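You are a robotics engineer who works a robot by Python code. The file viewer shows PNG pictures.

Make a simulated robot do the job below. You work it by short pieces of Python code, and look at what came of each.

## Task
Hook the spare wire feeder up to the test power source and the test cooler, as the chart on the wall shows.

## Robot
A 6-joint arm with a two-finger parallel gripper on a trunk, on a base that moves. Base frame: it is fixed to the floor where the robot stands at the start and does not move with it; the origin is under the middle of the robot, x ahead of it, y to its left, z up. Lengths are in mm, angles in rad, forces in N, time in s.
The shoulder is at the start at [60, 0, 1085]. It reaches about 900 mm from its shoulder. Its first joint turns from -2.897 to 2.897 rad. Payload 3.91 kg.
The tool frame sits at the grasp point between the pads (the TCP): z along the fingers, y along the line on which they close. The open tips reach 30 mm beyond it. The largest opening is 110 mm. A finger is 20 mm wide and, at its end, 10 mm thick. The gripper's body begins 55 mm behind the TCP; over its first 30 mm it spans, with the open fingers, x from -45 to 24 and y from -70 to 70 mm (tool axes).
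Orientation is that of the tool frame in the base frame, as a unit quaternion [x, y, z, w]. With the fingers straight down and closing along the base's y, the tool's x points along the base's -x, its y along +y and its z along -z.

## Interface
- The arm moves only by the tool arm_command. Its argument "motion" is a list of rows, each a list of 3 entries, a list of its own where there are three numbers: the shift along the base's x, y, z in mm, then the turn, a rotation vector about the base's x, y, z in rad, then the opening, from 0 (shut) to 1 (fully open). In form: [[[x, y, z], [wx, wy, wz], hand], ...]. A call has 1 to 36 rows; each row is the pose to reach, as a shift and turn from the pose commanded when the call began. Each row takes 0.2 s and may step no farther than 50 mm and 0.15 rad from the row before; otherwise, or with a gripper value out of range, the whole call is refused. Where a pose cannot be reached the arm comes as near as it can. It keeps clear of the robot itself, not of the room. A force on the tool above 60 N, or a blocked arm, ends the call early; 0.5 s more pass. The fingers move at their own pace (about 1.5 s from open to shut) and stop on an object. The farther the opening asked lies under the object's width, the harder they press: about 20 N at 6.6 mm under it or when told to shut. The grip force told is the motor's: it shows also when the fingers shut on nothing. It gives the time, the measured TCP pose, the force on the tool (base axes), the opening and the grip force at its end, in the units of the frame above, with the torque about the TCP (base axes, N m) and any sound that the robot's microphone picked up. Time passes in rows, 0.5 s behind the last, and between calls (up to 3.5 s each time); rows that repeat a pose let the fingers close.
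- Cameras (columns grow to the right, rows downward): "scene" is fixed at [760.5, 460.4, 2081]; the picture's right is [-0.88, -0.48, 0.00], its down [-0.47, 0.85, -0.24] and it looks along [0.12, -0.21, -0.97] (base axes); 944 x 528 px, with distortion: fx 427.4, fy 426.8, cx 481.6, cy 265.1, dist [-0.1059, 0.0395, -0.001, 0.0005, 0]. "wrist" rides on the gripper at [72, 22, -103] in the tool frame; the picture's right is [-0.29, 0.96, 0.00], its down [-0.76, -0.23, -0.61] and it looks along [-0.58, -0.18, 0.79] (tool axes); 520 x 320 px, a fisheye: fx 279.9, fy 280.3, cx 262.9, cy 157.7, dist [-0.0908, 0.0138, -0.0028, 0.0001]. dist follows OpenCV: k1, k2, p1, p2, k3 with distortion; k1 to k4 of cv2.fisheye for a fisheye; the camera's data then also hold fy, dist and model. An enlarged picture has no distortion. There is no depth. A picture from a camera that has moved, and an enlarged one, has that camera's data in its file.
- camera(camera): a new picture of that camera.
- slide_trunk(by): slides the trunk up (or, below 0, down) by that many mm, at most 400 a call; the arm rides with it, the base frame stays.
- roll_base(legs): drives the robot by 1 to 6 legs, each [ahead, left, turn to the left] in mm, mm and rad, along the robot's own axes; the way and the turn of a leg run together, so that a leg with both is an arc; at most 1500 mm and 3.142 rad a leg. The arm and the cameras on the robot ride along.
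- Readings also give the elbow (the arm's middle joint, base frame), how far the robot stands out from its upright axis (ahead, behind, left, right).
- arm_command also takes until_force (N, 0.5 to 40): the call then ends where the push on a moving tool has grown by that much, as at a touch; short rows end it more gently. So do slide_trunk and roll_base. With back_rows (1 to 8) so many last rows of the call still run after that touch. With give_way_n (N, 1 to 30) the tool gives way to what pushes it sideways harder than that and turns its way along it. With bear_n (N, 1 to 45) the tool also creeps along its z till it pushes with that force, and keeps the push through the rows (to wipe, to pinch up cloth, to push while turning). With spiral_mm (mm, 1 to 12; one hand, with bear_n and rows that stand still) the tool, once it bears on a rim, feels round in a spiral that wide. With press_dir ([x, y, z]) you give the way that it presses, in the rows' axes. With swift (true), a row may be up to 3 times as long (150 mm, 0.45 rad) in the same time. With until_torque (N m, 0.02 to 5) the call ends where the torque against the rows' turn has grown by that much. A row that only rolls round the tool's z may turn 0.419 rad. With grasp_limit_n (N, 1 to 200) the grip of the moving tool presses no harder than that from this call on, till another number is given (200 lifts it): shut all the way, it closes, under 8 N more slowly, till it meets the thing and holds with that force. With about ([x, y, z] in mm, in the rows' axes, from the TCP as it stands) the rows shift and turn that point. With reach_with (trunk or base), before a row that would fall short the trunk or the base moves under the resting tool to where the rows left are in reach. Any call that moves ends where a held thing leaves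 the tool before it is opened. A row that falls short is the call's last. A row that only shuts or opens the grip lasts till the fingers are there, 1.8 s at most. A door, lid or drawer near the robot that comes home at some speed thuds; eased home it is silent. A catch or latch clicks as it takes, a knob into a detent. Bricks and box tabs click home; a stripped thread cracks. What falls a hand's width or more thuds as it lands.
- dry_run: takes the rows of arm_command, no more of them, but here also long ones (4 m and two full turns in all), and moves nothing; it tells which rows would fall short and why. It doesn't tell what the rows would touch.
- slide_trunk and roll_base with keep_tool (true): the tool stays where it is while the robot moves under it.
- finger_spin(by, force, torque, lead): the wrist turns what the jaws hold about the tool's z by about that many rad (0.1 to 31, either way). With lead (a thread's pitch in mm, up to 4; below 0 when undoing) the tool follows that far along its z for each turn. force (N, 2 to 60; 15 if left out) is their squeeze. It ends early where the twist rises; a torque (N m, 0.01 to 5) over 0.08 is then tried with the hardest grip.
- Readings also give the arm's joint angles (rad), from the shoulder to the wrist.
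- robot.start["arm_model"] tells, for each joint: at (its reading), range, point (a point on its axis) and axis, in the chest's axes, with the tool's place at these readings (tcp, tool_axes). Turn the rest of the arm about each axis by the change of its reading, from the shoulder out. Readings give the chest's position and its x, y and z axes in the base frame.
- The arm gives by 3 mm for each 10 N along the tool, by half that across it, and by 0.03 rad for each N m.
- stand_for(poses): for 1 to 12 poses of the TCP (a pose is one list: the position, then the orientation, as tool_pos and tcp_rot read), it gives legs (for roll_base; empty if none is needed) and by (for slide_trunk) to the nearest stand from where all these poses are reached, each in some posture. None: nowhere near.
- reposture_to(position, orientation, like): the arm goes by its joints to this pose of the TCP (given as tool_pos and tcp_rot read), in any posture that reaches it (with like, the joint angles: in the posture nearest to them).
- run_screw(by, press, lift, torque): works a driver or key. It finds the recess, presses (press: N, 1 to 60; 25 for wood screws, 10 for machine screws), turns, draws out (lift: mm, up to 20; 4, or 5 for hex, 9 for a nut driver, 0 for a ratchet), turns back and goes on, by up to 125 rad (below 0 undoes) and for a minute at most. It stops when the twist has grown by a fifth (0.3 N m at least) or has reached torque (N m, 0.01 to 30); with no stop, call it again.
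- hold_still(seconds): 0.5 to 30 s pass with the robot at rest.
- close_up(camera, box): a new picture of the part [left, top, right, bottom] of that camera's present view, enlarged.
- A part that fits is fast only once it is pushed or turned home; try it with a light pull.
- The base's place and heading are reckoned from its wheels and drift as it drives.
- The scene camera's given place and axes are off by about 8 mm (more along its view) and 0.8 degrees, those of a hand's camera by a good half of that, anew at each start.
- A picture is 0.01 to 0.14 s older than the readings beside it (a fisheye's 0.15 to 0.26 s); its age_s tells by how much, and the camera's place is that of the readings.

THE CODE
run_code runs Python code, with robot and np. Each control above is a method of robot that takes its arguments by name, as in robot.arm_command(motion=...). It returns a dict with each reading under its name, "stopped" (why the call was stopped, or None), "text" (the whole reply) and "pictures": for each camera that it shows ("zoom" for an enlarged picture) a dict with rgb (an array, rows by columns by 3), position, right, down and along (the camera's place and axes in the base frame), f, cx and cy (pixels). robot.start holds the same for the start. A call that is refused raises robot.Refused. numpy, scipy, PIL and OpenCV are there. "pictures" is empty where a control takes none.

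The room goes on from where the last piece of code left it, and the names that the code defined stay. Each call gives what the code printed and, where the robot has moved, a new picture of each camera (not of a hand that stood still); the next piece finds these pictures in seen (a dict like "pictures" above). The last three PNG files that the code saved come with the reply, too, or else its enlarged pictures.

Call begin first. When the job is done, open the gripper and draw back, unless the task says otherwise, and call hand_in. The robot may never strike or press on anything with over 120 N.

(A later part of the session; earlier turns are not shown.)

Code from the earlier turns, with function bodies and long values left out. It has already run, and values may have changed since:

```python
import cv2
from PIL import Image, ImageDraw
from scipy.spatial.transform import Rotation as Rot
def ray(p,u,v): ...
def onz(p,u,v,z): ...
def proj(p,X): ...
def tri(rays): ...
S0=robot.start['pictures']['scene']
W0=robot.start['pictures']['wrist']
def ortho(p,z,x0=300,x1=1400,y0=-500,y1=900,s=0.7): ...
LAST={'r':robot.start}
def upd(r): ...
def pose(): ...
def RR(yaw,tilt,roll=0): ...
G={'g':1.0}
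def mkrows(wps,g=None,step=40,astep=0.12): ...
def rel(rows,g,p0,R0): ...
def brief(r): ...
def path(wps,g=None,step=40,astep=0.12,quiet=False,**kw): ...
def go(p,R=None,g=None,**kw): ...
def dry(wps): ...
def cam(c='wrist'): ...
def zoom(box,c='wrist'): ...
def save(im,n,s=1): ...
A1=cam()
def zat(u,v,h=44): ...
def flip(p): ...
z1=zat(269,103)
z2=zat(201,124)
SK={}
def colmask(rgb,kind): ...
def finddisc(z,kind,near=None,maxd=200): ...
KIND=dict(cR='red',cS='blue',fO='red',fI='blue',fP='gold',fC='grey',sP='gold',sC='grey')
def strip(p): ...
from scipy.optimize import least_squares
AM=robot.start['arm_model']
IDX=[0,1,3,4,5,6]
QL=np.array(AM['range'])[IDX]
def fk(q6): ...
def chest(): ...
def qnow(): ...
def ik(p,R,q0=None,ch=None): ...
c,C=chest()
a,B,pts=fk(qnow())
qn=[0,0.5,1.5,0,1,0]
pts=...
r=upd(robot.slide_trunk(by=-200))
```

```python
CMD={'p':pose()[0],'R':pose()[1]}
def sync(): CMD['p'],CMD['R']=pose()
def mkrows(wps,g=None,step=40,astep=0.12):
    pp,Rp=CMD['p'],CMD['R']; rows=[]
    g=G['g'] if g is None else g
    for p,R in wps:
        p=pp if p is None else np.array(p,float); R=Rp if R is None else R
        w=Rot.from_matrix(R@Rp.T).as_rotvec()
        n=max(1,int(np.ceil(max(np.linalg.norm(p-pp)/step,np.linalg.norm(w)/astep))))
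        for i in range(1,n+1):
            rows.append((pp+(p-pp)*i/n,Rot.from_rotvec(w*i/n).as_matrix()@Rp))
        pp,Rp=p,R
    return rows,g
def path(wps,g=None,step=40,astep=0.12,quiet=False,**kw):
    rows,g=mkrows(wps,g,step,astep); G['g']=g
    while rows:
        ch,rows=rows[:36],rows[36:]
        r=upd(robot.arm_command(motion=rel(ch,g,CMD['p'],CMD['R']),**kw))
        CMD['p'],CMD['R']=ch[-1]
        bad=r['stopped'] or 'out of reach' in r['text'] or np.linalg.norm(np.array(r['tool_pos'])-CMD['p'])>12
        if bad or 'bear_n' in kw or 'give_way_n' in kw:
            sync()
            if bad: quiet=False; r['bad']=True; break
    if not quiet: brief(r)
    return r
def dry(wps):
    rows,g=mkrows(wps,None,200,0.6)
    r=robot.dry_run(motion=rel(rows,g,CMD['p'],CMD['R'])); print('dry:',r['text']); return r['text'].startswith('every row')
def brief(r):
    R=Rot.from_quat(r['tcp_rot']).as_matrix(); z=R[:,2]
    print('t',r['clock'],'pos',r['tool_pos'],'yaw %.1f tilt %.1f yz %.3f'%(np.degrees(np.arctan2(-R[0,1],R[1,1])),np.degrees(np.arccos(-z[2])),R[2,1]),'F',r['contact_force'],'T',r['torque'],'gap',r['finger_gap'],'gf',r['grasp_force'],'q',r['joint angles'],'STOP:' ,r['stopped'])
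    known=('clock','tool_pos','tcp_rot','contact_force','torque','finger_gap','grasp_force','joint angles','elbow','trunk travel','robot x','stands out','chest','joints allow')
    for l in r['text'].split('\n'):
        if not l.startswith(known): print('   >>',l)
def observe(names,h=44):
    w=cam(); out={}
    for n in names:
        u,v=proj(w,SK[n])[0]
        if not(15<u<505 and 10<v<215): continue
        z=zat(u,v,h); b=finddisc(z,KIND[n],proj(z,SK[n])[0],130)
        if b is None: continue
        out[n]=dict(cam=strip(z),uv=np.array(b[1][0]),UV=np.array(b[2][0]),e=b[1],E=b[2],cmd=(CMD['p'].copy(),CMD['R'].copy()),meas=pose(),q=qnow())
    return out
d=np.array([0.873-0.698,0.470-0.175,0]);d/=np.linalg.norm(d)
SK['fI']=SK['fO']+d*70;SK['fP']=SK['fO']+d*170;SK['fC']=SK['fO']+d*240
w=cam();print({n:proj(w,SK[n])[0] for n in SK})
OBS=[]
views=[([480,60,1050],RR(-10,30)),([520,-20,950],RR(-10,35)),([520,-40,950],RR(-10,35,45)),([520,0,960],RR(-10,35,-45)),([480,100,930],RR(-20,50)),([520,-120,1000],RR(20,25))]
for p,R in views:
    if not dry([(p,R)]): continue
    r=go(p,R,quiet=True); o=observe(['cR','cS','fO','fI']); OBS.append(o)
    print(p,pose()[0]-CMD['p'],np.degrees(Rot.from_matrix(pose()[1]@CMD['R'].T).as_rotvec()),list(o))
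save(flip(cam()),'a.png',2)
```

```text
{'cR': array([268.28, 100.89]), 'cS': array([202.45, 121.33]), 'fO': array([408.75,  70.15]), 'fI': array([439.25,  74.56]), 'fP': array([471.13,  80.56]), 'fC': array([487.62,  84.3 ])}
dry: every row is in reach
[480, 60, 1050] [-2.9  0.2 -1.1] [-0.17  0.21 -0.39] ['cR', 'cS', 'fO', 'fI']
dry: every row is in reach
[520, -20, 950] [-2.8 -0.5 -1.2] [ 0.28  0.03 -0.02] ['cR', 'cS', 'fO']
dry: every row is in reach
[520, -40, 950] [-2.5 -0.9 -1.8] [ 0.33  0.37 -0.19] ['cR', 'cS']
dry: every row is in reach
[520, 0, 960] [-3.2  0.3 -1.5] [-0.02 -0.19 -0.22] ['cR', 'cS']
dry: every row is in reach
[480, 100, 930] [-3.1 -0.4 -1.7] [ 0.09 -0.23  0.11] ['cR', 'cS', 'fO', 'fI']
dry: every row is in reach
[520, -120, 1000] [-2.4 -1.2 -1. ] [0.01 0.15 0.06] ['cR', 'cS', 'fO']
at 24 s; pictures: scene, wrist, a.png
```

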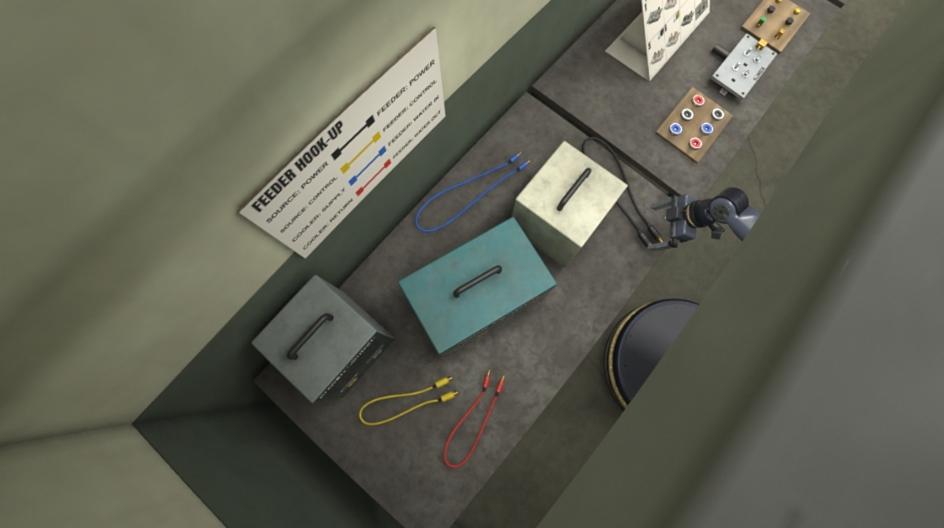

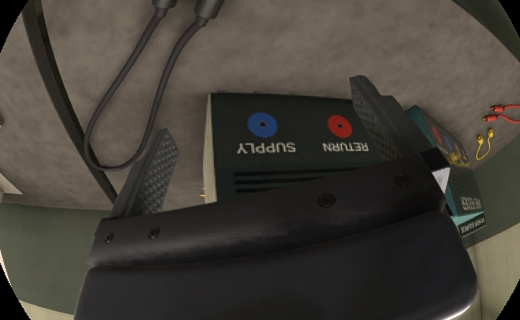

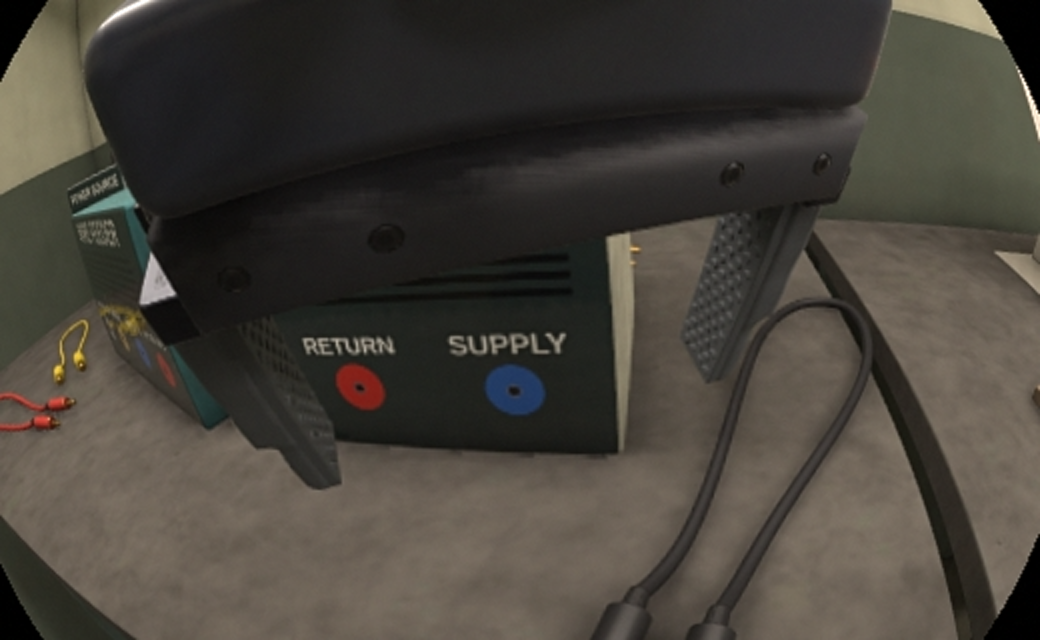

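```python
CMD['p']=CMD['p']+np.array([-2.8,-0.4,-1.4])
views=[([520,-40,980],RR(-10,35,80)),([520,-20,980],RR(-10,35)),([520,20,980],RR(-10,35,-80)),([540,120,980],RR(0,30)),([600,270,950],RR(-25,35)),([600,280,960],RR(-25,35,50)),([600,280,960],RR(-25,35,-50)),([620,380,1020],RR(-40,20)),([560,300,920],RR(-25,50))]
for p,R in views:
    if not dry([(p,R)]): continue
    r=go(p,R,quiet=True); o=observe(['cR','cS','fO','fI','fP','fC']); OBS.append(o)
    print(p,pose()[0]-CMD['p'],np.degrees(Rot.from_matrix(pose()[1]@CMD['R'].T).as_rotvec()),list(o))
save(flip(cam()),'a.png',2)
```

```text
dry: every row is in reach
[520, -40, 980] [0.3 0.6 0.1] [ 0.35  0.08 -0.07] ['cS']
dry: every row is in reach
[520, -20, 980] [-0.1  0.3 -1.3] [-0.08 -0.3  -0.13] ['cR', 'cS', 'fO', 'fI']
dry: every row is in reach
[520, 20, 980] [0.6 0.3 0. ] [-0.18 -0.12 -0.3 ] ['cR', 'cS']
dry: every row is in reach
[540, 120, 980] [-0.2  0.4 -0.3] [-0.02  0.2  -0.36] ['cR', 'cS', 'fP', 'fC']
dry: every row is in reach
[600, 270, 950] [ 0.2 -0.1 -0.5] [-0.03  0.07 -0.21] ['cS', 'fO', 'fP', 'fC']
dry: every row is in reach
[600, 280, 960] [0.9 0.6 0.9] [ 0.15  0.13 -0.16] ['fO', 'fI']
dry: every row is in reach
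[600, 280, 960] [-1.1  0.9  0.5] [-0.19 -0.1  -0.09] ['cR', 'cS', 'fO', 'fI']
dry: would fall short: row 2 (row 2: joint 3 at its end (1 is at the shoulder); short by 36.0 mm and 0.332 rad; the last pose is in reach with the trunk moved by 100.0 mm; with reach_with the robot looks for a place from which the rows are in reach)
dry: every row is in reach
[560, 300, 920] [ 0.5  0.9 -0.1] [ 0.4  -0.02 -0.17] ['cS', 'fO', 'fI', 'fP', 'fC']
at 46 s; pictures: scene, wrist, a.png
```

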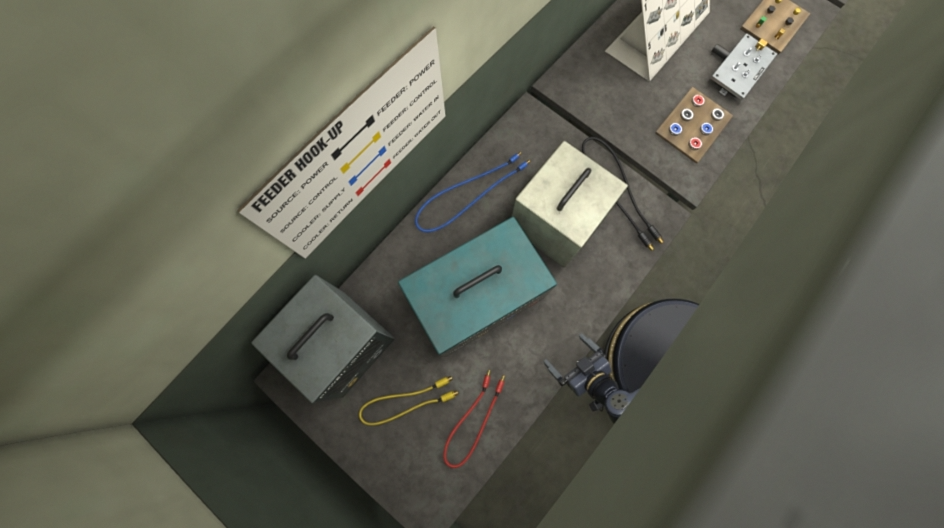

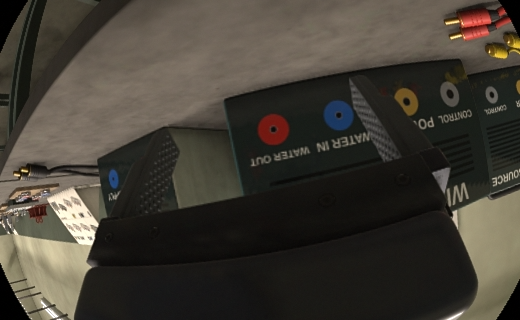

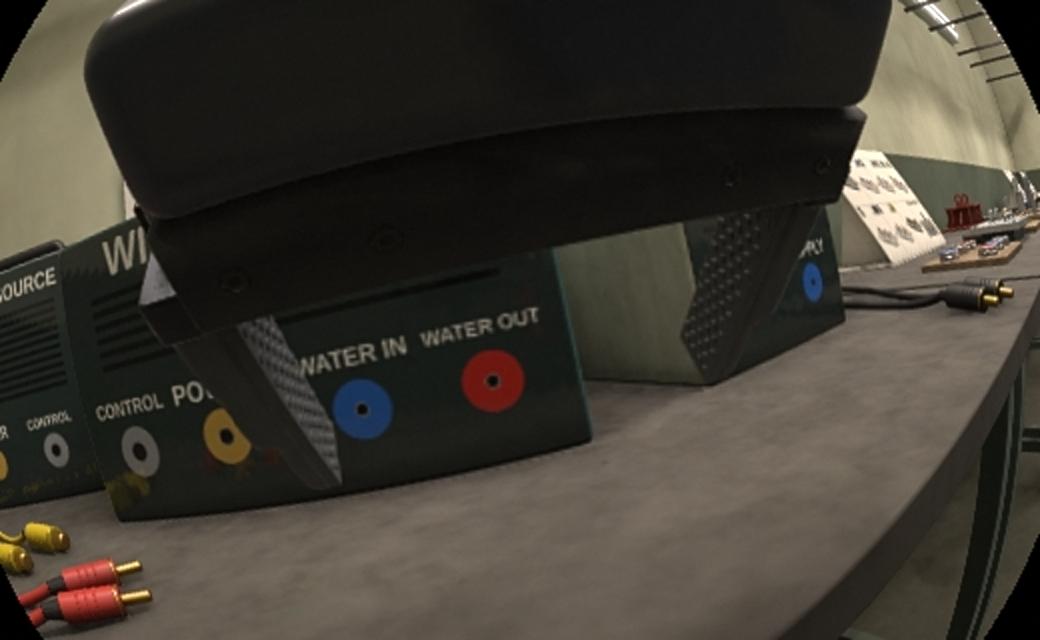

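```python
def fixcam(p,c=None):
    c=CAL if c is None else c
    M=np.stack([p['right'],p['down'],p['along']],1).astype(float)
    U,_,Vt=np.linalg.svd(M);M=U@Vt
    M2=M@Rot.from_rotvec(c[:3]).as_matrix()
    q=dict(p);q['position']=np.array(p['position'])+M@c[3:6];q['right'],q['down'],q['along']=M2.T
    return q
names=['cR','cS','fO','fI','fP','fC']
def res(x,show=False):
    out=[]
    for i,o in enumerate(OBS):
        for n,ob in o.items():
            X=x[6+3*names.index(n):9+3*names.index(n)]
            p=fixcam(ob['cam'],x[:6]);dd=np.linalg.norm(X-p['position'])
            e=(proj(p,X)[0]-ob['uv'])/p['f']*dd/(0.5+dd*0.003)
            out+=list(e)
            if show: print(i,n,round(dd),e*(0.5+dd*0.003))
    return np.r_[out,x[:3]/0.008,x[3:6]/4]
x0=np.r_[np.zeros(6),np.concatenate([SK[n] for n in names])]
s=least_squares(res,x0,loss='soft_l1',x_scale=np.r_[[0.01]*3,[3]*21]);res(s.x,True)
cov=np.linalg.inv(s.jac.T@s.jac);sd=np.sqrt(np.diag(cov))
CAL=s.x[:6];print(np.degrees(CAL[:3]),CAL[3:],np.degrees(sd[:3]),sd[3:6])
for i,n in enumerate(names): SK[n]=s.x[6+3*i:9+3*i];print(n,SK[n],sd[6+3*i:9+3*i])
```

```text
0 cR 393 [-0.86  1.28]
0 cS 422 [-0.33  2.16]
0 fO 426 [-1.44  0.68]
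0 fI 472 [ 2.66 -2.27]
1 cR 297 [-0.59 -1.03]
1 cS 309 [-0.28 -0.92]
1 fO 385 [ 1.42 -0.94]
2 cR 273 [-1.77 -6.54]
2 cS 296 [ 2.52 -3.23]
3 cR 308 [ 0.  -0.4]
3 cS 306 [-0.27 -1.37]
4 cR 356 [ 1.9  -1.47]
4 cS 403 [5.55 0.04]
4 fO 358 [ 1.65 -8.01]
4 fI 402 [ 10.6  -12.95]
5 cR 361 [1.71 4.75]
5 cS 323 [0.93 4.07]
5 fO 509 [1.64 9.05]
6 cS 299 [-1.26  1.31]
7 cR 309 [-2.84  4.01]
7 cS 321 [-3.1  0.4]
7 fO 393 [-10.21  20.83]
7 fI 452 [-6.52 25.14]
8 cR 309 [-1.64  1.72]
8 cS 302 [ 0.76 -1.07]
9 cR 325 [1.61 1.97]
9 cS 371 [4.22 4.59]
9 fP 457 [-0.01 -2.38]
9 fC 563 [ 0.93 -0.92]
10 cS 480 [ 5.6 -1.6]
10 fO 268 [-0.01 -0.16]
10 fP 313 [-0.65  2.97]
10 fC 405 [ 1.47 46.26]
11 fO 267 [-2.71 -0.18]
11 fI 253 [-6.38  0.52]
12 cR 366 [ -0.11 -13.24]
12 cS 444 [ -1.05 -23.45]
12 fO 274 [-0.92 -0.69]
12 fI 292 [-2.07  1.2 ]
13 cS 518 [11.6   2.03]
13 fO 306 [1.76 0.67]
13 fI 307 [1.13 0.72]
13 fP 344 [ 1.3  -0.44]
13 fC 435 [-36.92 -16.49]
[-0.43  0.94  0.38] [  0.29   2.41 -12.87] [0.36 0.35 0.22] [1.82 2.64 3.52]
cR [671.27  12.71 889.39] [2.11 1.22 2.98]
cS [660.8  -89.06 887.91] [2.13 1.05 2.92]
fO [706.5  224.97 891.93] [2.46 1.6  2.99]
fI [736.83 291.45 894.15] [3.68 1.79 2.93]
fP [787.36 368.16 893.99] [3.69 2.12 2.63]
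fC [876.18 439.17 906.32] [6.42 3.34 4.29]
at 46 s; pictures: none, as the robot has not moved
```

```python
def settle(t=0.8):
    r=upd(robot.hold_still(seconds=t)); return r
OBS_old=OBS;OBS=[]
views=[([560,300,920],RR(-25,50)),([600,280,960],RR(-25,35,-50)),([600,280,960],RR(-25,35,50)),([600,270,950],RR(-25,35)),([540,120,980],RR(0,30)),([520,20,980],RR(-10,35,-80)),([520,-20,980],RR(-10,35)),([520,-40,980],RR(-10,35,70)),([520,-120,1000],RR(20,25)),([480,100,930],RR(-20,50)),([560,-40,930],RR(-10,35)),([480,60,1050],RR(-10,30))]
for p,R in views:
    r=go(p,R,quiet=True); settle(); o=observe(['cR','cS','fO','fI','fP','fC']); OBS.append(o)
    print(p,pose()[0]-CMD['p'],np.degrees(Rot.from_matrix(pose()[1]@CMD['R'].T).as_rotvec()),list(o))
x0=np.r_[np.zeros(6),np.concatenate([SK[n] for n in names])]
s=least_squares(res,x0,loss='soft_l1',x_scale=np.r_[[0.01]*3,[3]*21]);res(s.x,True)
cov=np.linalg.inv(s.jac.T@s.jac);sd=np.sqrt(np.diag(cov))
CAL=s.x[:6];print(np.degrees(CAL[:3]),CAL[3:],np.degrees(sd[:3]),sd[3:6])
for i,n in enumerate(names): SK[n]=s.x[6+3*i:9+3*i];print(n,SK[n],sd[6+3*i:9+3*i])
save(flip(cam()),'a.png',1)
```

```text
[560, 300, 920] [ 0.7  0.8 -0.2] [ 0.25  0.02 -0.12] ['cS', 'fO', 'fI', 'fP']
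[600, 280, 960] [-0.1  1.5  1.2] [0.34 0.15 0.01] ['cR', 'cS', 'fO', 'fI']
[600, 280, 960] [0.5 1.3 0.3] [-0.14  0.04  0.04] ['fO', 'fI']
[600, 270, 950] [-1.2  1.   0.7] [-0.1   0.08 -0.35] ['cS', 'fO', 'fP', 'fC']
[540, 120, 980] [1.4 0.9 0.5] [ 0.2   0.09 -0.3 ] ['cR', 'cS', 'fP']
[520, 20, 980] [-0.2 -0.3  0.8] [ 0.02  0.03 -0.32] ['cR', 'cS']
[520, -20, 980] [-0.8  0.4  0.3] [ 0.07  0.16 -0.09] ['cR', 'cS', 'fO']
[520, -40, 980] [ 0.3 -0.4  0. ] [ 0.31  0.14 -0.22] ['cS']
[520, -120, 1000] [-0.6  0.6 -0.2] [ 0.17  0.29 -0.25] ['cR', 'cS', 'fO']
[480, 100, 930] [0.6 0.6 1.4] [-0.04  0.   -0.36] ['cR', 'cS', 'fO', 'fI']
[560, -40, 930] [-0.1  1.3 -0.3] [ 0.01 -0.05  0.02] ['cS']
[480, 60, 1050] [ 0.   0.8 -0.6] [-0.24 -0.23 -0.27] ['cR', 'cS', 'fO', 'fI', 'fP']
0 cS 511 [-0.36 -0.05]
0 fO 307 [-0.23 -0.1 ]
0 fI 313 [-0.25  0.05]
0 fP 343 [-0.51 -0.32]
1 cR 364 [-0.08 -0.37]
1 cS 439 [-0.16 -0.22]
1 fO 274 [-0.17 -0.5 ]
1 fI 298 [-0.27 -0.34]
2 fO 268 [-0.06 -0.15]
2 fI 261 [ 0.13 -0.27]
3 cS 474 [0.54 1.01]
3 fO 269 [0.07 0.26]
3 fP 313 [ 0.19 -0.11]
3 fC 384 [-0.  0.]
4 cR 321 [0.36 0.85]
4 cS 364 [0.36 1.24]
4 fP 456 [-0.3   1.17]
5 cR 304 [ 0.89 -0.  ]
5 cS 295 [ 0.8  -0.17]
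6 cR 304 [-0.61  0.18]
6 cS 313 [-0.55  0.42]
6 fO 391 [-0.42  0.55]
7 cS 293 [-0.33 -0.81]
8 cR 354 [-0.2  0.5]
8 cS 314 [-0.36  0.61]
8 fO 504 [0.48 0.85]
9 cR 350 [ 0.14 -0.3 ]
9 cS 394 [ 0.08 -0.19]
9 fO 354 [ 0.03 -0.4 ]
9 fI 404 [-0.38  0.13]
10 cS 251 [-0.32 -0.61]
11 cR 386 [ 0.3  -0.08]
11 cS 412 [0.22 0.24]
11 fO 423 [ 0.87 -0.41]
11 fI 474 [ 0.89 -0.05]
11 fP 543 [ 0.53 -0.47]
code14:11: RuntimeWarning: invalid value encountered in sqrt
  cov=np.linalg.inv(s.jac.T@s.jac);sd=np.sqrt(np.diag(cov))
[-0.48  0.48  0.36] [ 1.79  1.8  -7.41] [0.23 0.2  0.12] [1.17 1.73 1.88]
cR [671.8   10.87 889.23] [1.28 0.84 1.73]
cS [657.89 -88.31 889.29] [1.4  0.79 1.79]
fO [711.22 221.19 889.43] [1.3  0.94 1.67]
fI [747.88 286.49 889.45] [1.72 1.05 1.75]
fP [791.42 365.06 889.01] [2.36 1.23 1.75]
fC [857.96 452.35 914.32] [nan nan nan]
at 83 s; pictures: scene, wrist, a.png
```

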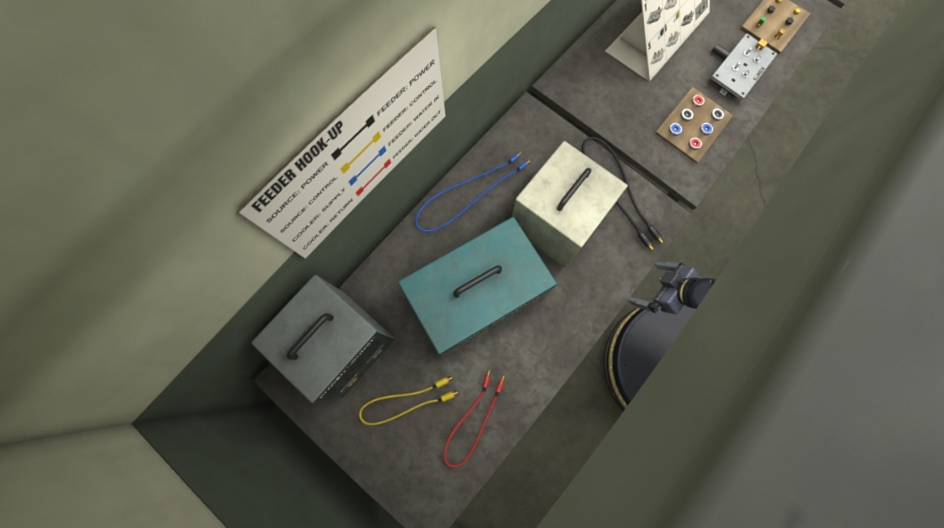

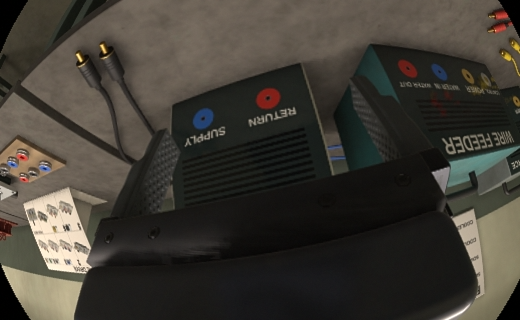

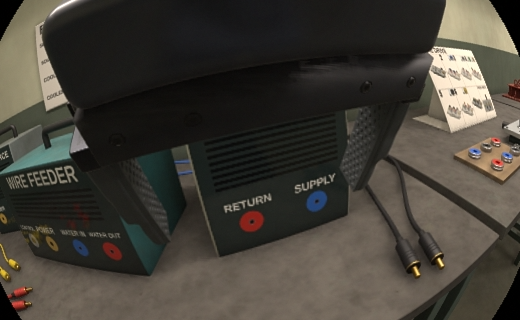

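```python
def camM(p): return np.stack([p['right'],p['down'],p['along']],1).astype(float)
ts=[];Rs=[]
for o in OBS:
    ob=list(o.values())[0]
    for key in ('meas','cmd'):
        P,R=ob[key];t=R.T@(ob['cam']['position']-P);M=R.T@camM(ob['cam'])
        if key=='meas': ts.append(t);Rs.append(M)
        print(key,t,np.degrees(Rot.from_matrix(M).as_rotvec()),end=' | ')
    print()
TC=np.mean(ts,0);RC=Rot.from_matrix(Rs).mean().as_matrix();print(TC,RC)
def toolcam(p):
    q=dict(p);q['position']=TC;q['right'],q['down'],q['along']=RC.T;return fixcam(q)
def toolpose(p):
    R=camM(p)@RC.T;U,_,Vt=np.linalg.svd(R);R=U@Vt;return np.array(p['position'])-R@TC,R
za=zat(165,150);zb=zat(365,100)
ims=[]
for z,sy in ((za,-1),(zb,1)):
    im=z['rgb'].copy();im=np.clip(im*1.8,0,255).astype(np.uint8);tc=toolcam(z)
    for x in (-10,10):
        for zz in (30,20,10,0):
            u,v=proj(tc,[x,sy*55,zz])[0];cv2.drawMarker(im,(int(round(u)),int(round(v))),(255,0,0),0,8,1)
    ims.append(im)
save(np.hstack(ims),'a.png')
```

```text
meas [  71.45   20.24 -102.81] [-25.8  -34.66 102.47] | cmd [  71.1    21.47 -102.63] [-25.66 -34.61 102.73] | 
meas [  72.66   20.72 -101.5 ] [-25.7  -34.82 102.49] | cmd [  71.51   21.06 -103.05] [-25.89 -34.55 102.76] | 
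meas [  71.28   21.32 -102.08] [-25.64 -34.92 102.5 ] | cmd [  72.49   22.23 -102.25] [-25.72 -34.99 102.36] | 
meas [  71.37   20.99 -101.11] [-25.92 -34.56 102.61] | cmd [  72.07   22.19 -102.47] [-25.64 -34.88 102.7 ] | 
meas [  73.37   20.18 -102.91] [-25.98 -34.68 102.42] | cmd [  71.61   21.5  -102.77] [-25.83 -34.71 102.78] | 
meas [  71.68   21.53 -101.78] [-25.56 -34.87 102.4 ] | cmd [  71.54   21.48 -102.74] [-25.34 -34.84 102.68] | 
meas [  72.01   21.75 -102.46] [-25.78 -34.74 102.57] | cmd [  72.19   22.17 -103.41] [-25.59 -34.67 102.67] | 
meas [  72.18   22.23 -102.79] [-25.76 -34.96 102.44] | cmd [  71.33   23.08 -102.73] [-25.43 -35.08 102.73] | 
meas [  72.06   20.75 -102.68] [-25.8  -34.75 102.55] | cmd [  71.97   21.7  -102.96] [-25.62 -34.59 102.94] | 
meas [  72.61   21.79 -102.93] [-25.65 -34.55 102.52] | cmd [  71.25   23.35 -103.42] [-25.41 -34.88 102.6 ] | 
meas [  71.46   21.19 -102.64] [-25.75 -34.88 102.7 ] | cmd [  71.99   22.39 -102.53] [-25.81 -34.88 102.7 ] | 
meas [  71.5    20.83 -102.59] [-25.81 -34.76 102.6 ] | cmd [  72.35   22.33 -101.7 ] [-25.82 -35.26 102.58] | 
[  71.97   21.13 -102.36] [[-0.29 -0.76 -0.58]
 [ 0.96 -0.23 -0.18]
 [ 0.   -0.61  0.79]]
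at 83 s; pictures: a.png
```

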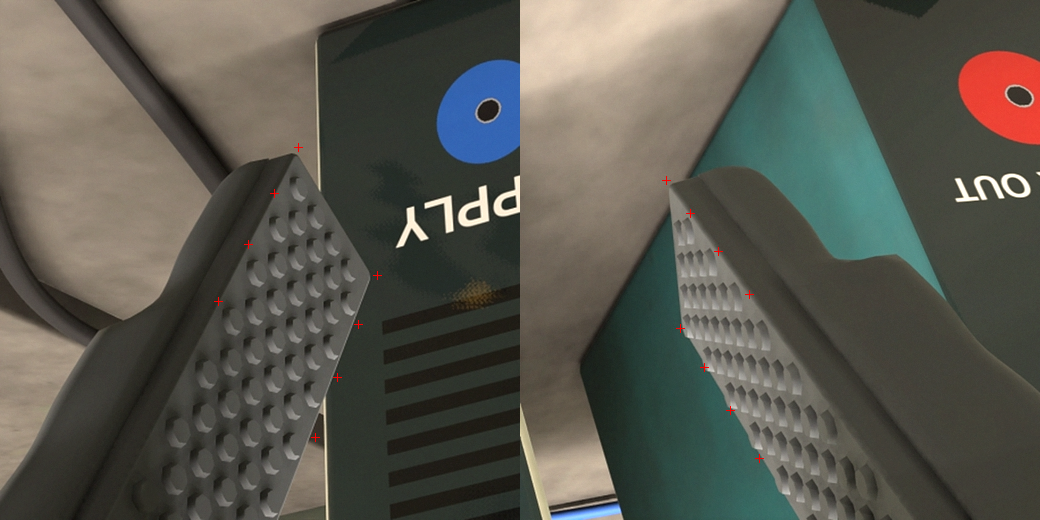

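```python
def shot(X,h=44):
    w=fixcam(cam());u,v=proj(w,X)[0];return fixcam(zat(u,v,h))
def grid(im,step=50):
    im=np.ascontiguousarray(im.copy())
    H,W=im.shape[:2]
    for a in range(0,max(H,W),step):
        cv2.line(im,(a,0),(a,5),(255,255,255));cv2.line(im,(0,a),(5,a),(255,255,255))
        if a%100==0 and a:
            cv2.putText(im,str(a),(a-10,16),0,0.35,(255,255,255));cv2.putText(im,str(a),(7,a+4),0,0.35,(255,255,255))
    return im
def bright(a,g=0.7): return (255*(a/255.)**g).astype(np.uint8)
PB=np.array([495,-148,838.])
go([480,-150,940],RR(0,-5));settle();b1=shot(PB,55)
go([510,-110,930],RR(-85,15));settle();b2=shot(PB,55)
save(np.hstack([grid(bright(b1['rgb'])),grid(bright(b2['rgb']))]),'a.png')
```

```text
t 85.4 pos [481.7, -149.4, 940.5] yaw -0.1 tilt 5.0 yz -0.004 F [0.2, 0.5, 0.3] T [-0.03, 0.02, 0.01] gap 109.9 gf 0.1 q [0.328, 0.463, 0.0, 1.258, -0.033, 1.503, -0.321] STOP: None
t 89.4 pos [510.4, -109.0, 930.8] yaw -85.0 tilt 15.1 yz 0.003 F [0.1, 1.3, 0.3] T [0.02, -0.02, 0.0] gap 109.9 gf 0.0 q [0.126, 0.433, 0.0, 1.347, -0.264, 1.311, 1.421] STOP: None
at 90 s; pictures: scene, wrist, a.png
```

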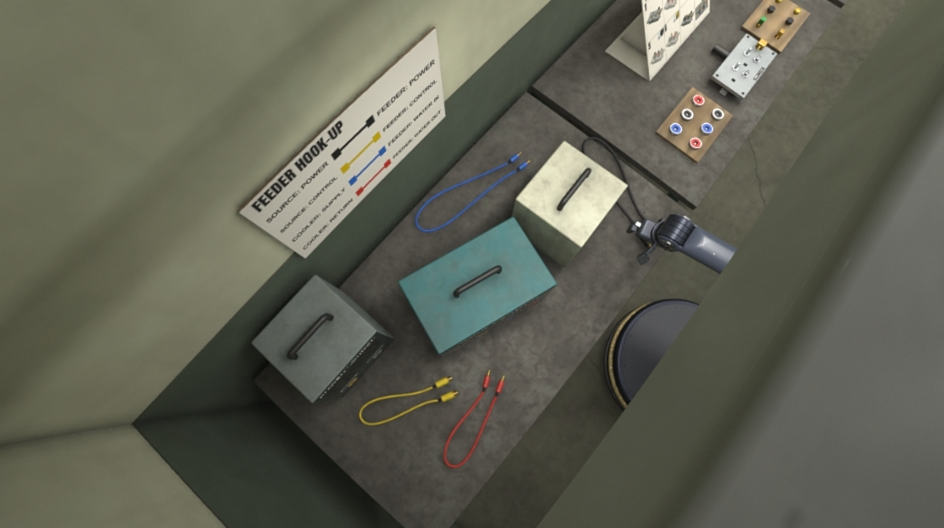

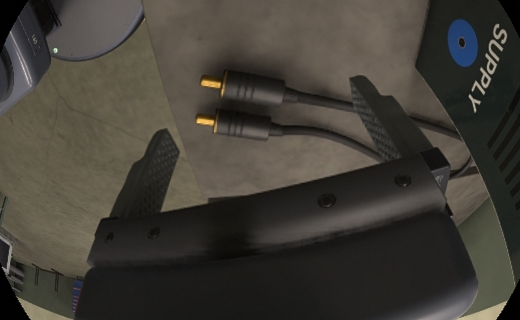

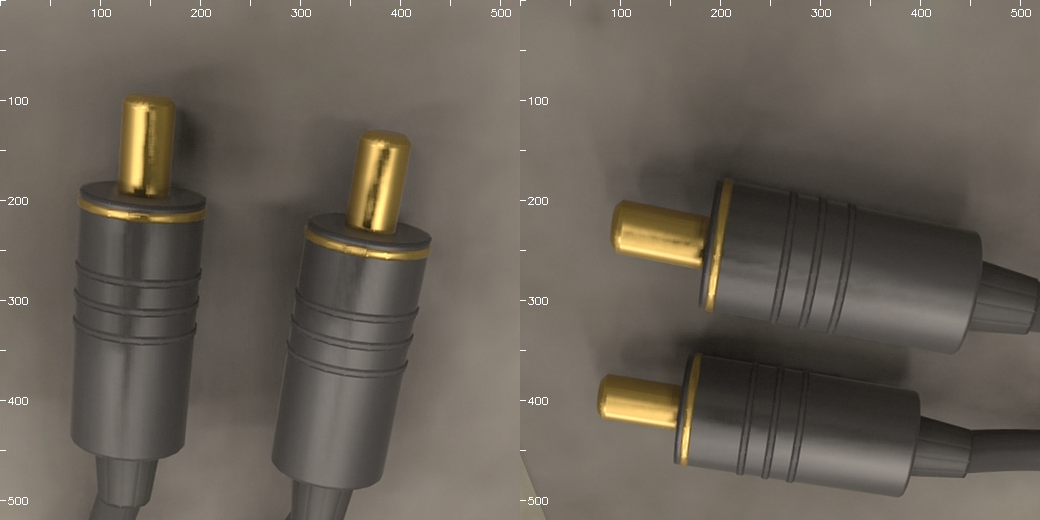

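```python
def T2(a,b,pa,pb): return tri([ray(pa,*a),ray(pb,*b)])
for nm,pts in (('A',[((149,100),(79,395)),((145,194),(161,406)),((128,447),(392,444))]),('B',[((386,137),(92,224)),((372,229),(187,242)),((328,473),(450,292))])):
    P=[T2(a,b,b1,b2) for a,b in pts];print(nm,P)
    print(np.linalg.norm(P[0][0]-P[1][0]),np.linalg.norm(P[2][0]-P[1][0]))
    dep=(P[1][0]-b1['position'])@b1['along'];print('dia',127*dep/b1['f'],'pin',51*dep/b1['f'])
b=OBS[-2]['cS'];
for o in OBS[3:5]:
  for n,ob in o.items():
    dep=(SK[n]-ob['cam']['position'])@ob['cam']['along'];print(n,np.array(ob['e'][1])*dep/ob['cam']['f'],np.array(ob['E'][1])*dep/ob['cam']['f'])
# table from the cooler's bottom corner, panel plane
nC=np.array([np.cos(np.radians(-8)),np.sin(np.radians(-8)),0])
def onplane(p,u,v,X,n):
    o,d=ray(p,u,v);return o+d*((X-o)@n)/(d@n)
print(onplane(fixcam(z1),519-68,519-492,SK['cR'],nC),onplane(fixcam(z2),519-450,519-352,SK['cR'],nC))
```

```text
A [(array([ 454.33, -154.76,  849.64]), [0.67, 0.67]), (array([ 468.75, -160.46,  851.  ]), [0.44, 0.44]), (array([ 511.42, -178.14,  856.78]), [0.73, 0.73])]
15.563184169706693 46.545577121658646
dia 21.886838978587882 pin 8.789203054393559
B [(array([ 471.46, -118.46,  849.91]), [0.64, 0.64]), (array([ 485.77, -124.51,  851.65]), [0.33, 0.33]), (array([ 528.04, -143.39,  856.19]), [0.54, 0.54])]
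15.634891753447858 46.515913330127695
dia 22.084894450282114 pin 8.868737141451872
cS [5.28 9.  ] [18.16 34.28]
fO [7.58 8.42] [30.59 33.38]
fP [ 9.97 12.61] [28.6  36.61]
fC [5.7  7.98] [ 8.13 11.71]
cR [7.16 8.62] [28.89 30.39]
cS [7.   9.19] [26.82 35.74]
fP [ 7.06 12.39] [18.71 34.88]
[679.77  67.55 843.03] [ 650.01 -144.19  842.09]
at 90 s; pictures: none, as the robot has not moved
```

```python
if dry([([520,-70,910],RR(-110,42))]):
    go([520,-70,910],RR(-110,42));settle();b3=shot([495,-128,852],55)
    im=bright(b3['rgb']).copy()
    for X in ([471.46,-118.46,849.91],[485.77,-124.51,851.65],[528.04,-143.39,856.19],[528.04,-143.39,851.6]):
        u,v=proj(b3,X)[0];cv2.drawMarker(im,(int(u),int(v)),(255,0,0),0,8,1)
    save(im[::-1,::-1].copy(),'a.png',1.5)
```

```text
dry: every row is in reach
t 92.1 pos [520.6, -69.1, 909.2] yaw -110.2 tilt 42.1 yz 0.005 F [0.4, 0.3, 0.4] T [-0.02, -0.03, 0.01] gap 109.9 gf 0.1 q [-0.119, 0.656, 0.0, 1.218, -0.642, 1.635, 2.124] STOP: None
at 93 s; pictures: scene, wrist, a.png
```

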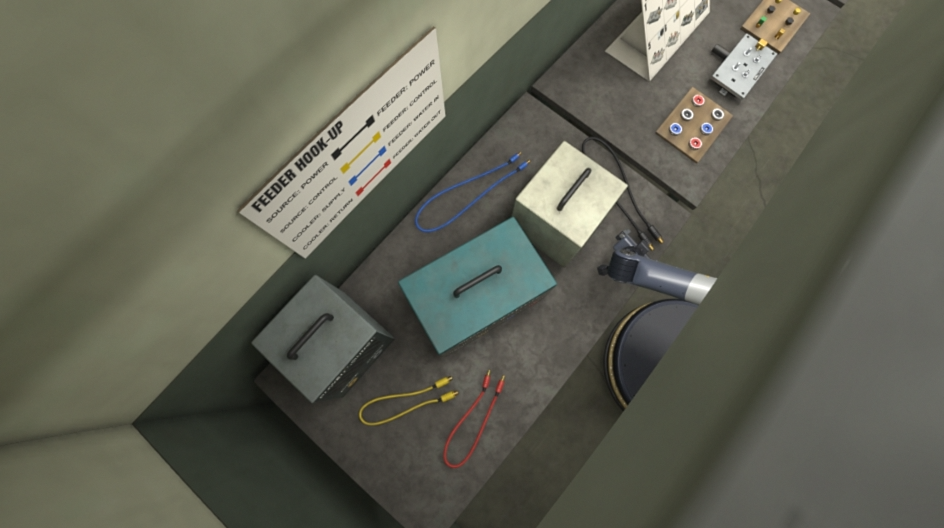

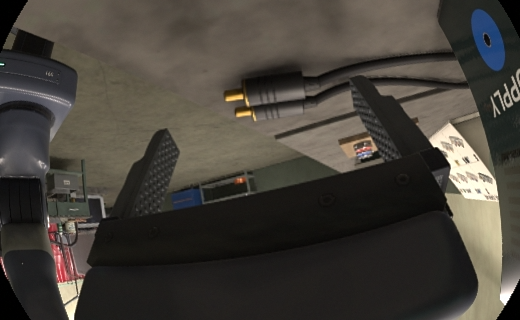

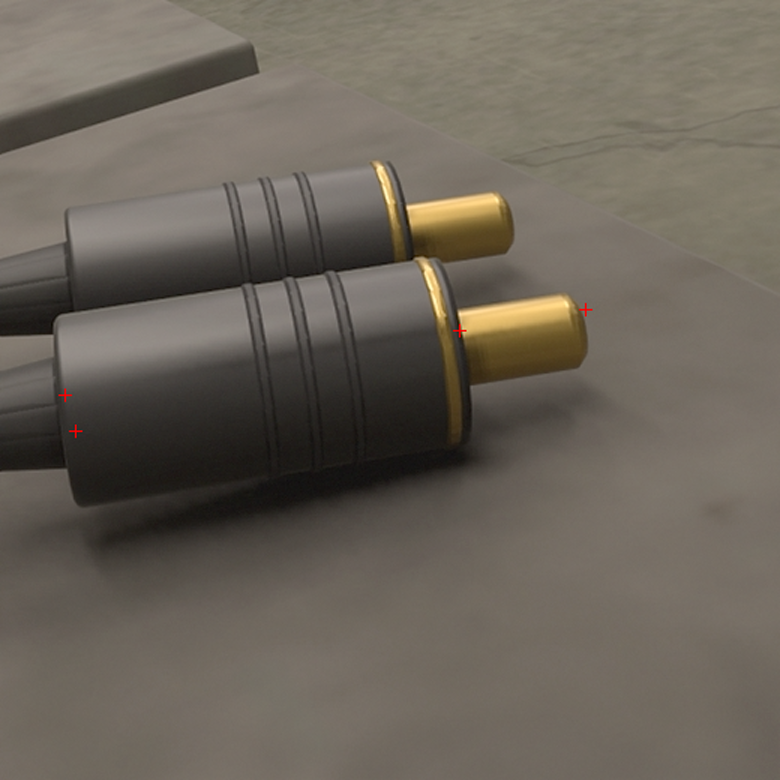

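```python
ZT=839.0
path([([500,-70,1000],RR(-110,30)),([450,50,1100],RR(-10,10))])
Sz=zoom([600,190,700,280],'scene')
print('B tip',proj(S0,[471.5,-118.5,848]),'A tip',proj(S0,[454.3,-154.8,848]),proj(Sz,[[471.5,-118.5,848],[454.3,-154.8,848]]))
im=Sz['rgb'].copy()
for u,v in proj(Sz,[[471.5,-118.5,848],[454.3,-154.8,848]]): cv2.drawMarker(im,(int(u),int(v)),(255,0,0),0,8,1)
save(grid(im),'a.png')
for n,(u,v) in dict(front_r=(693,209),front_l=(453,526),back_r=(528,90),back_l=(254,380),left=(400,520)).items(): print(n,onz(S0,u,v,ZT))
Image.fromarray(ortho(S0,ZT+5,x0=350,x1=1350,y0=-450,y1=900,s=0.9)).save('o.png')
```

```text
t 97.0 pos [449.2, 50.1, 1100.6] yaw -10.2 tilt 10.1 yz -0.005 F [-0.2, 0.9, 0.4] T [-0.02, -0.01, -0.02] gap 109.9 gf 0.1 q [-0.161, 0.152, 0.0, 1.171, -0.063, 1.655, 0.325] STOP: None
B tip [[655.92 247.54]] A tip [[665.41 240.27]] [[501.51 335.47]
 [557.97 293.46]]
front_r [ 412.49 -300.91  839.  ]
front_l [629.45 856.55 839.  ]
back_r [1072.21 -430.27  839.  ]
back_l [1323.97  807.63  839.  ]
left [761.36 914.06 839.  ]
at 97 s; pictures: scene, wrist, a.png, o.png
```

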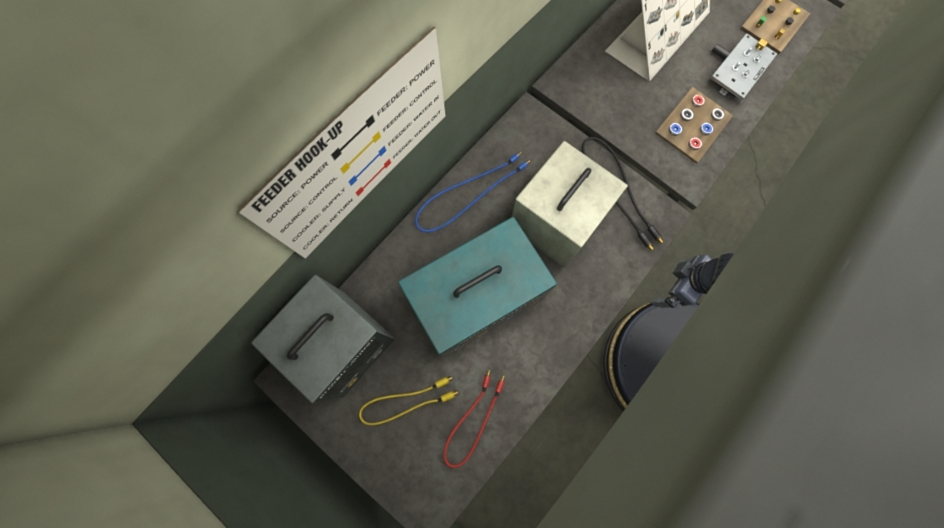

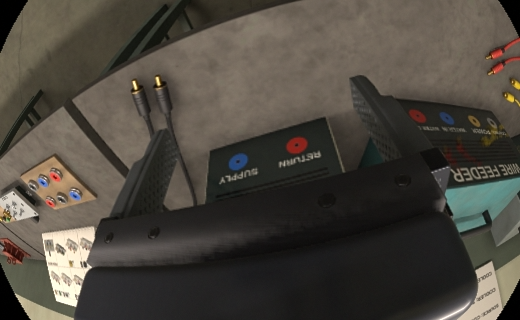

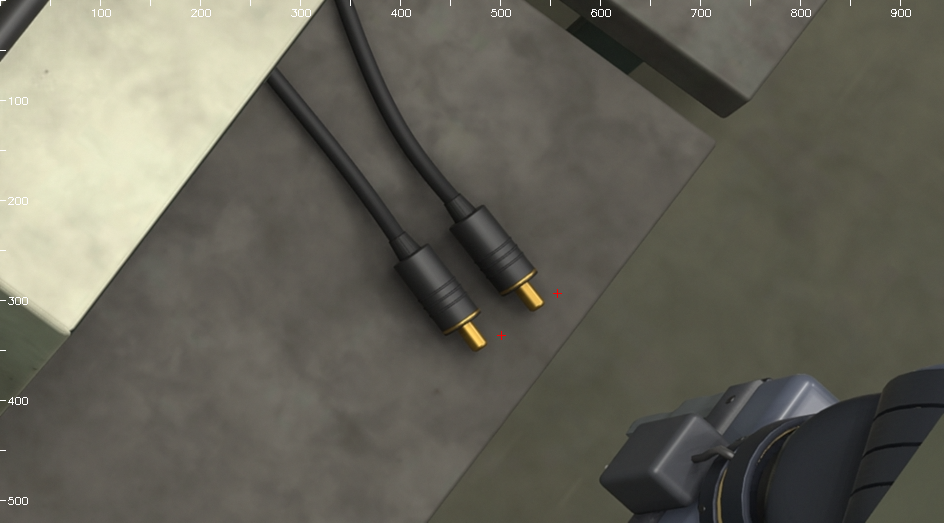

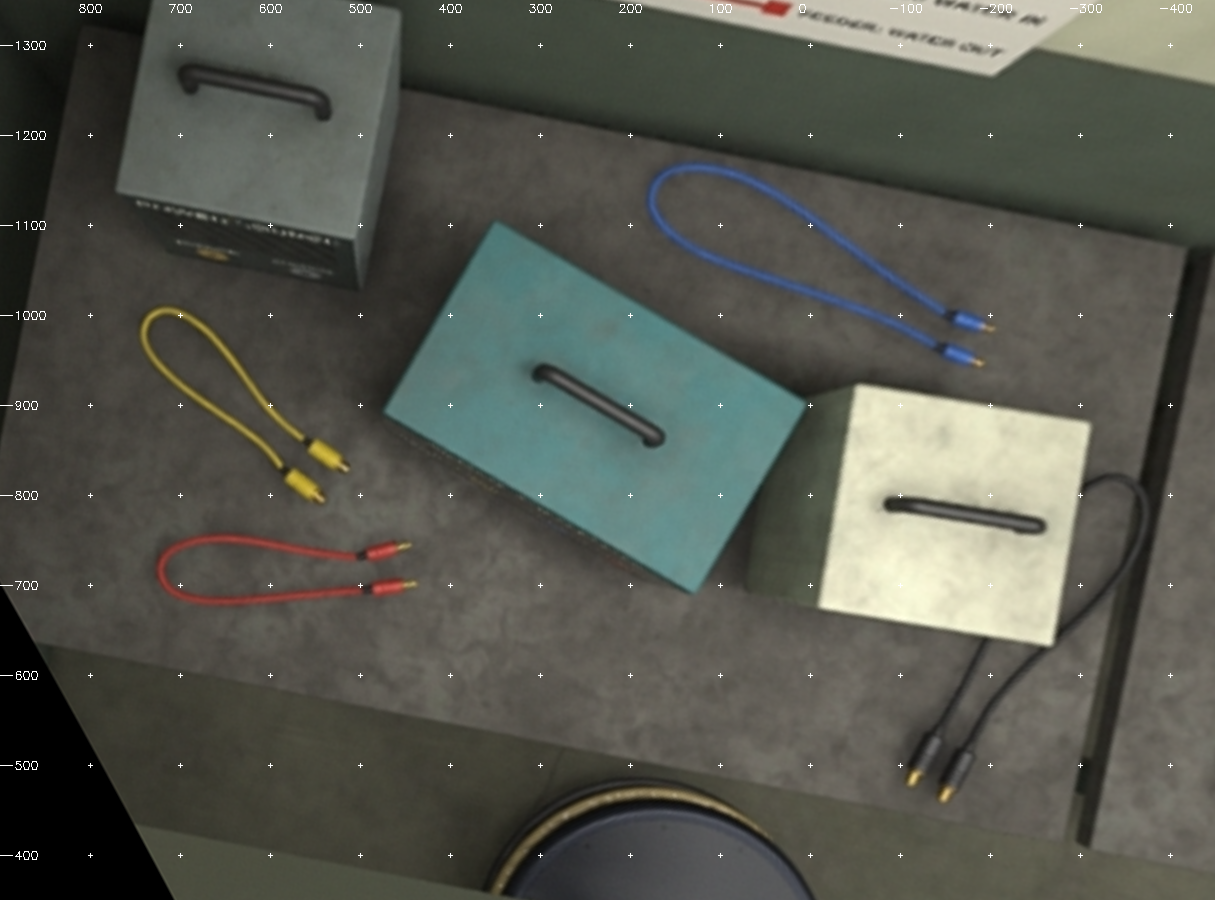

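```python
if dry([([420,150,1050],RR(-120,20))]):
    go([420,150,1050],RR(-120,20));settle();V1=fixcam(cam());save(bright(flip(V1)),'a.png',2)
wp=[([400,250,1050],RR(0,5)),([340,300,950],RR(0,5)),([340,300,740],RR(0,10))]
if dry(wp):
    path(wp);settle();V2=fixcam(cam());save(bright(flip(V2),0.6),'b.png',2)
```

```text
dry: every row is in reach
t 100.7 pos [419.1, 151.6, 1049.6] yaw -120.2 tilt 19.9 yz 0.004 F [0.3, -0.1, 0.5] T [0.04, 0.04, -0.01] gap 109.9 gf 0.0 q [-0.492, 0.386, 0.0, 1.07, -0.199, 1.976, 2.538] STOP: None
dry: every row is in reach
t 107.6 pos [339.7, 300.4, 738.8] yaw -0.2 tilt 9.8 yz -0.004 F [0.0, -0.2, -1.1] T [-0.04, -0.05, 0.01] gap 109.9 gf 0.0 q [-0.887, 0.585, 0.0, 1.792, -0.216, 0.67, 1.052] STOP: None
at 108 s; pictures: scene, wrist, a.png, b.png
```

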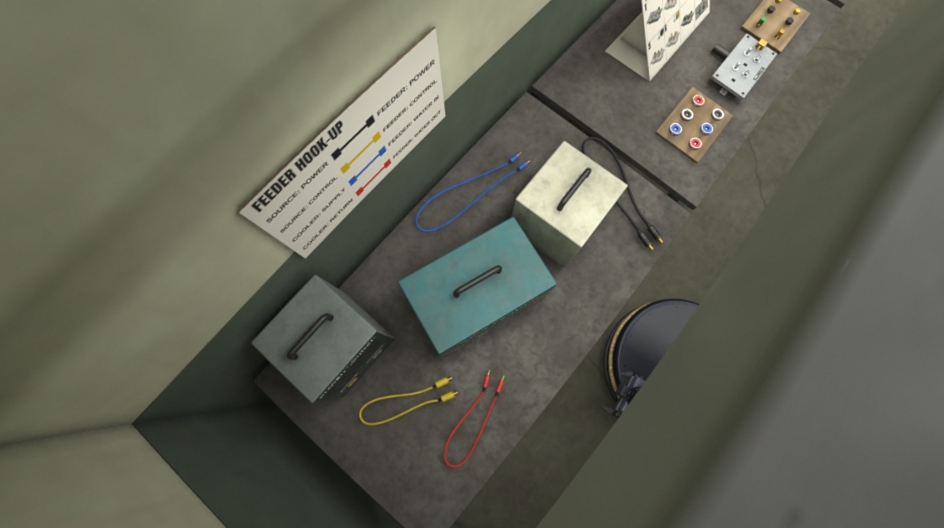

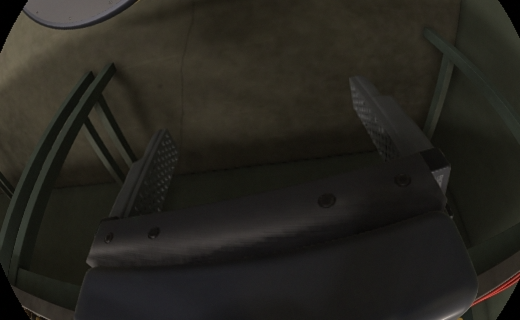

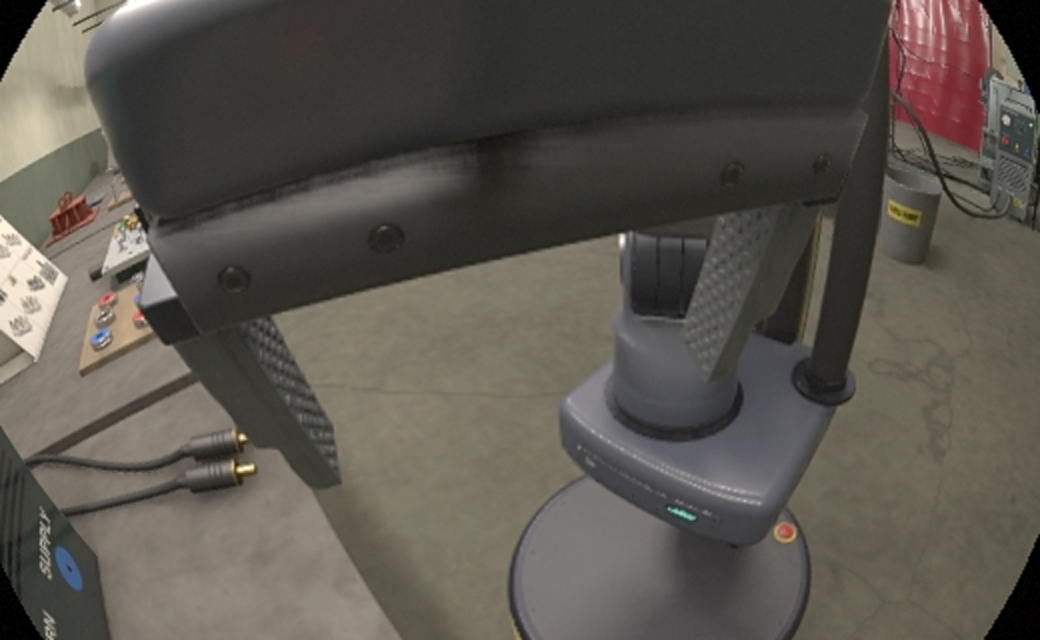

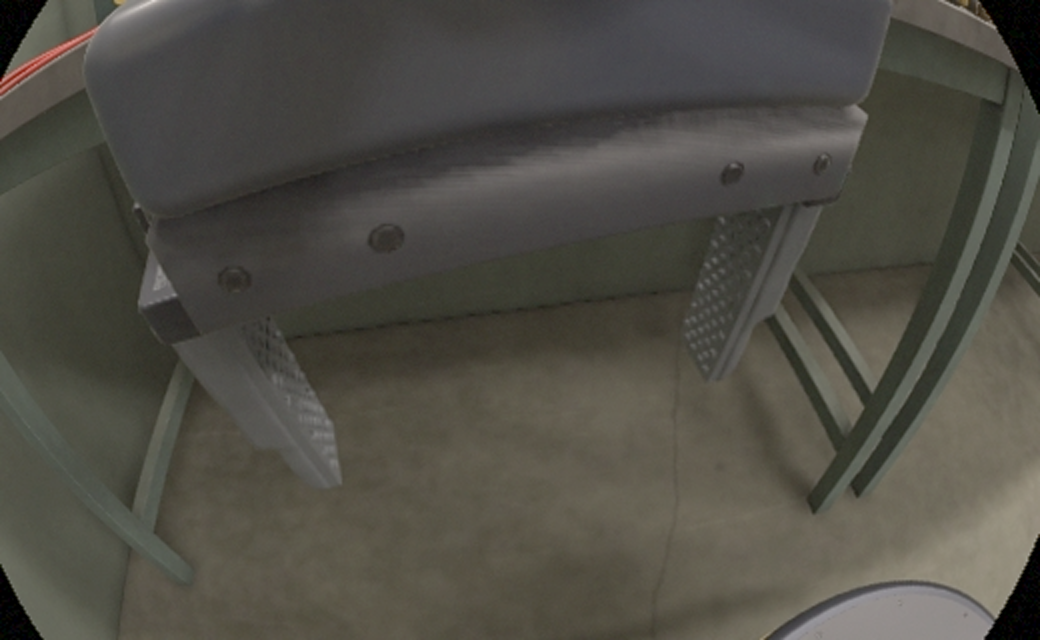

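```python
def uf(u,v,s=2): return 519-(u+0.5)/s+0.5,319-(v+0.5)/s+0.5
for n,uv in dict(legL=(187,582),legR=(814,512),wallL1=(122,610),wallL2=(135,520),back1=(300,337),back2=(680,292)).items(): print(n,onz(V2,*uf(*uv),0))
for z in (700,660,620):
    print(z,[onz(V1,*uf(*uv),z) for uv in ((562,405),(772,500),(562,450),(755,545),(672,435),(822,385))])
path([([340,300,980],RR(0,5)),([420,150,1100],RR(-10,15))])
```

```text
legL [668.48 876.91   0.  ]
legR [ 466.82 -254.1     0.  ]
wallL1 [ 612.26 1057.12    0.  ]
wallL2 [ 826.83 1026.9     0.  ]
back1 [1261.2  598.6    0. ]
back2 [1098.08 -295.62    0.  ]
700 [array([144.77, -97.24, 700.  ]), array([135.17, 170.13, 700.  ]), array([199.53, -50.46, 700.  ]), array([192.66, 180.51, 700.  ]), array([113.25,  32.93, 700.  ]), array([-65.69, 154.24, 700.  ])]
660 [array([ 111.95, -128.13,  660.  ]), array([101.45, 164.28, 660.  ]), array([171.84, -76.97, 660.  ]), array([164.32, 175.63, 660.  ]), array([ 77.48,  14.23, 660.  ]), array([-118.22,  146.89,  660.  ])]
620 [array([  79.13, -159.02,  620.  ]), array([ 67.72, 158.42, 620.  ]), array([ 144.15, -103.49,  620.  ]), array([135.99, 170.75, 620.  ]), array([ 41.7 ,  -4.48, 620.  ]), array([-170.75,  139.55,  620.  ])]
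t 111.2 pos [419.7, 149.9, 1100.3] yaw -10.1 tilt 15.0 yz 0.001 F [0.3, 0.0, 0.2] T [0.0, 0.0, -0.01] gap 109.9 gf 0.0 q [-0.475, 0.113, 0.0, 1.227, -0.155, 1.59, 0.63] STOP: None
at 111 s; pictures: scene, wrist
```

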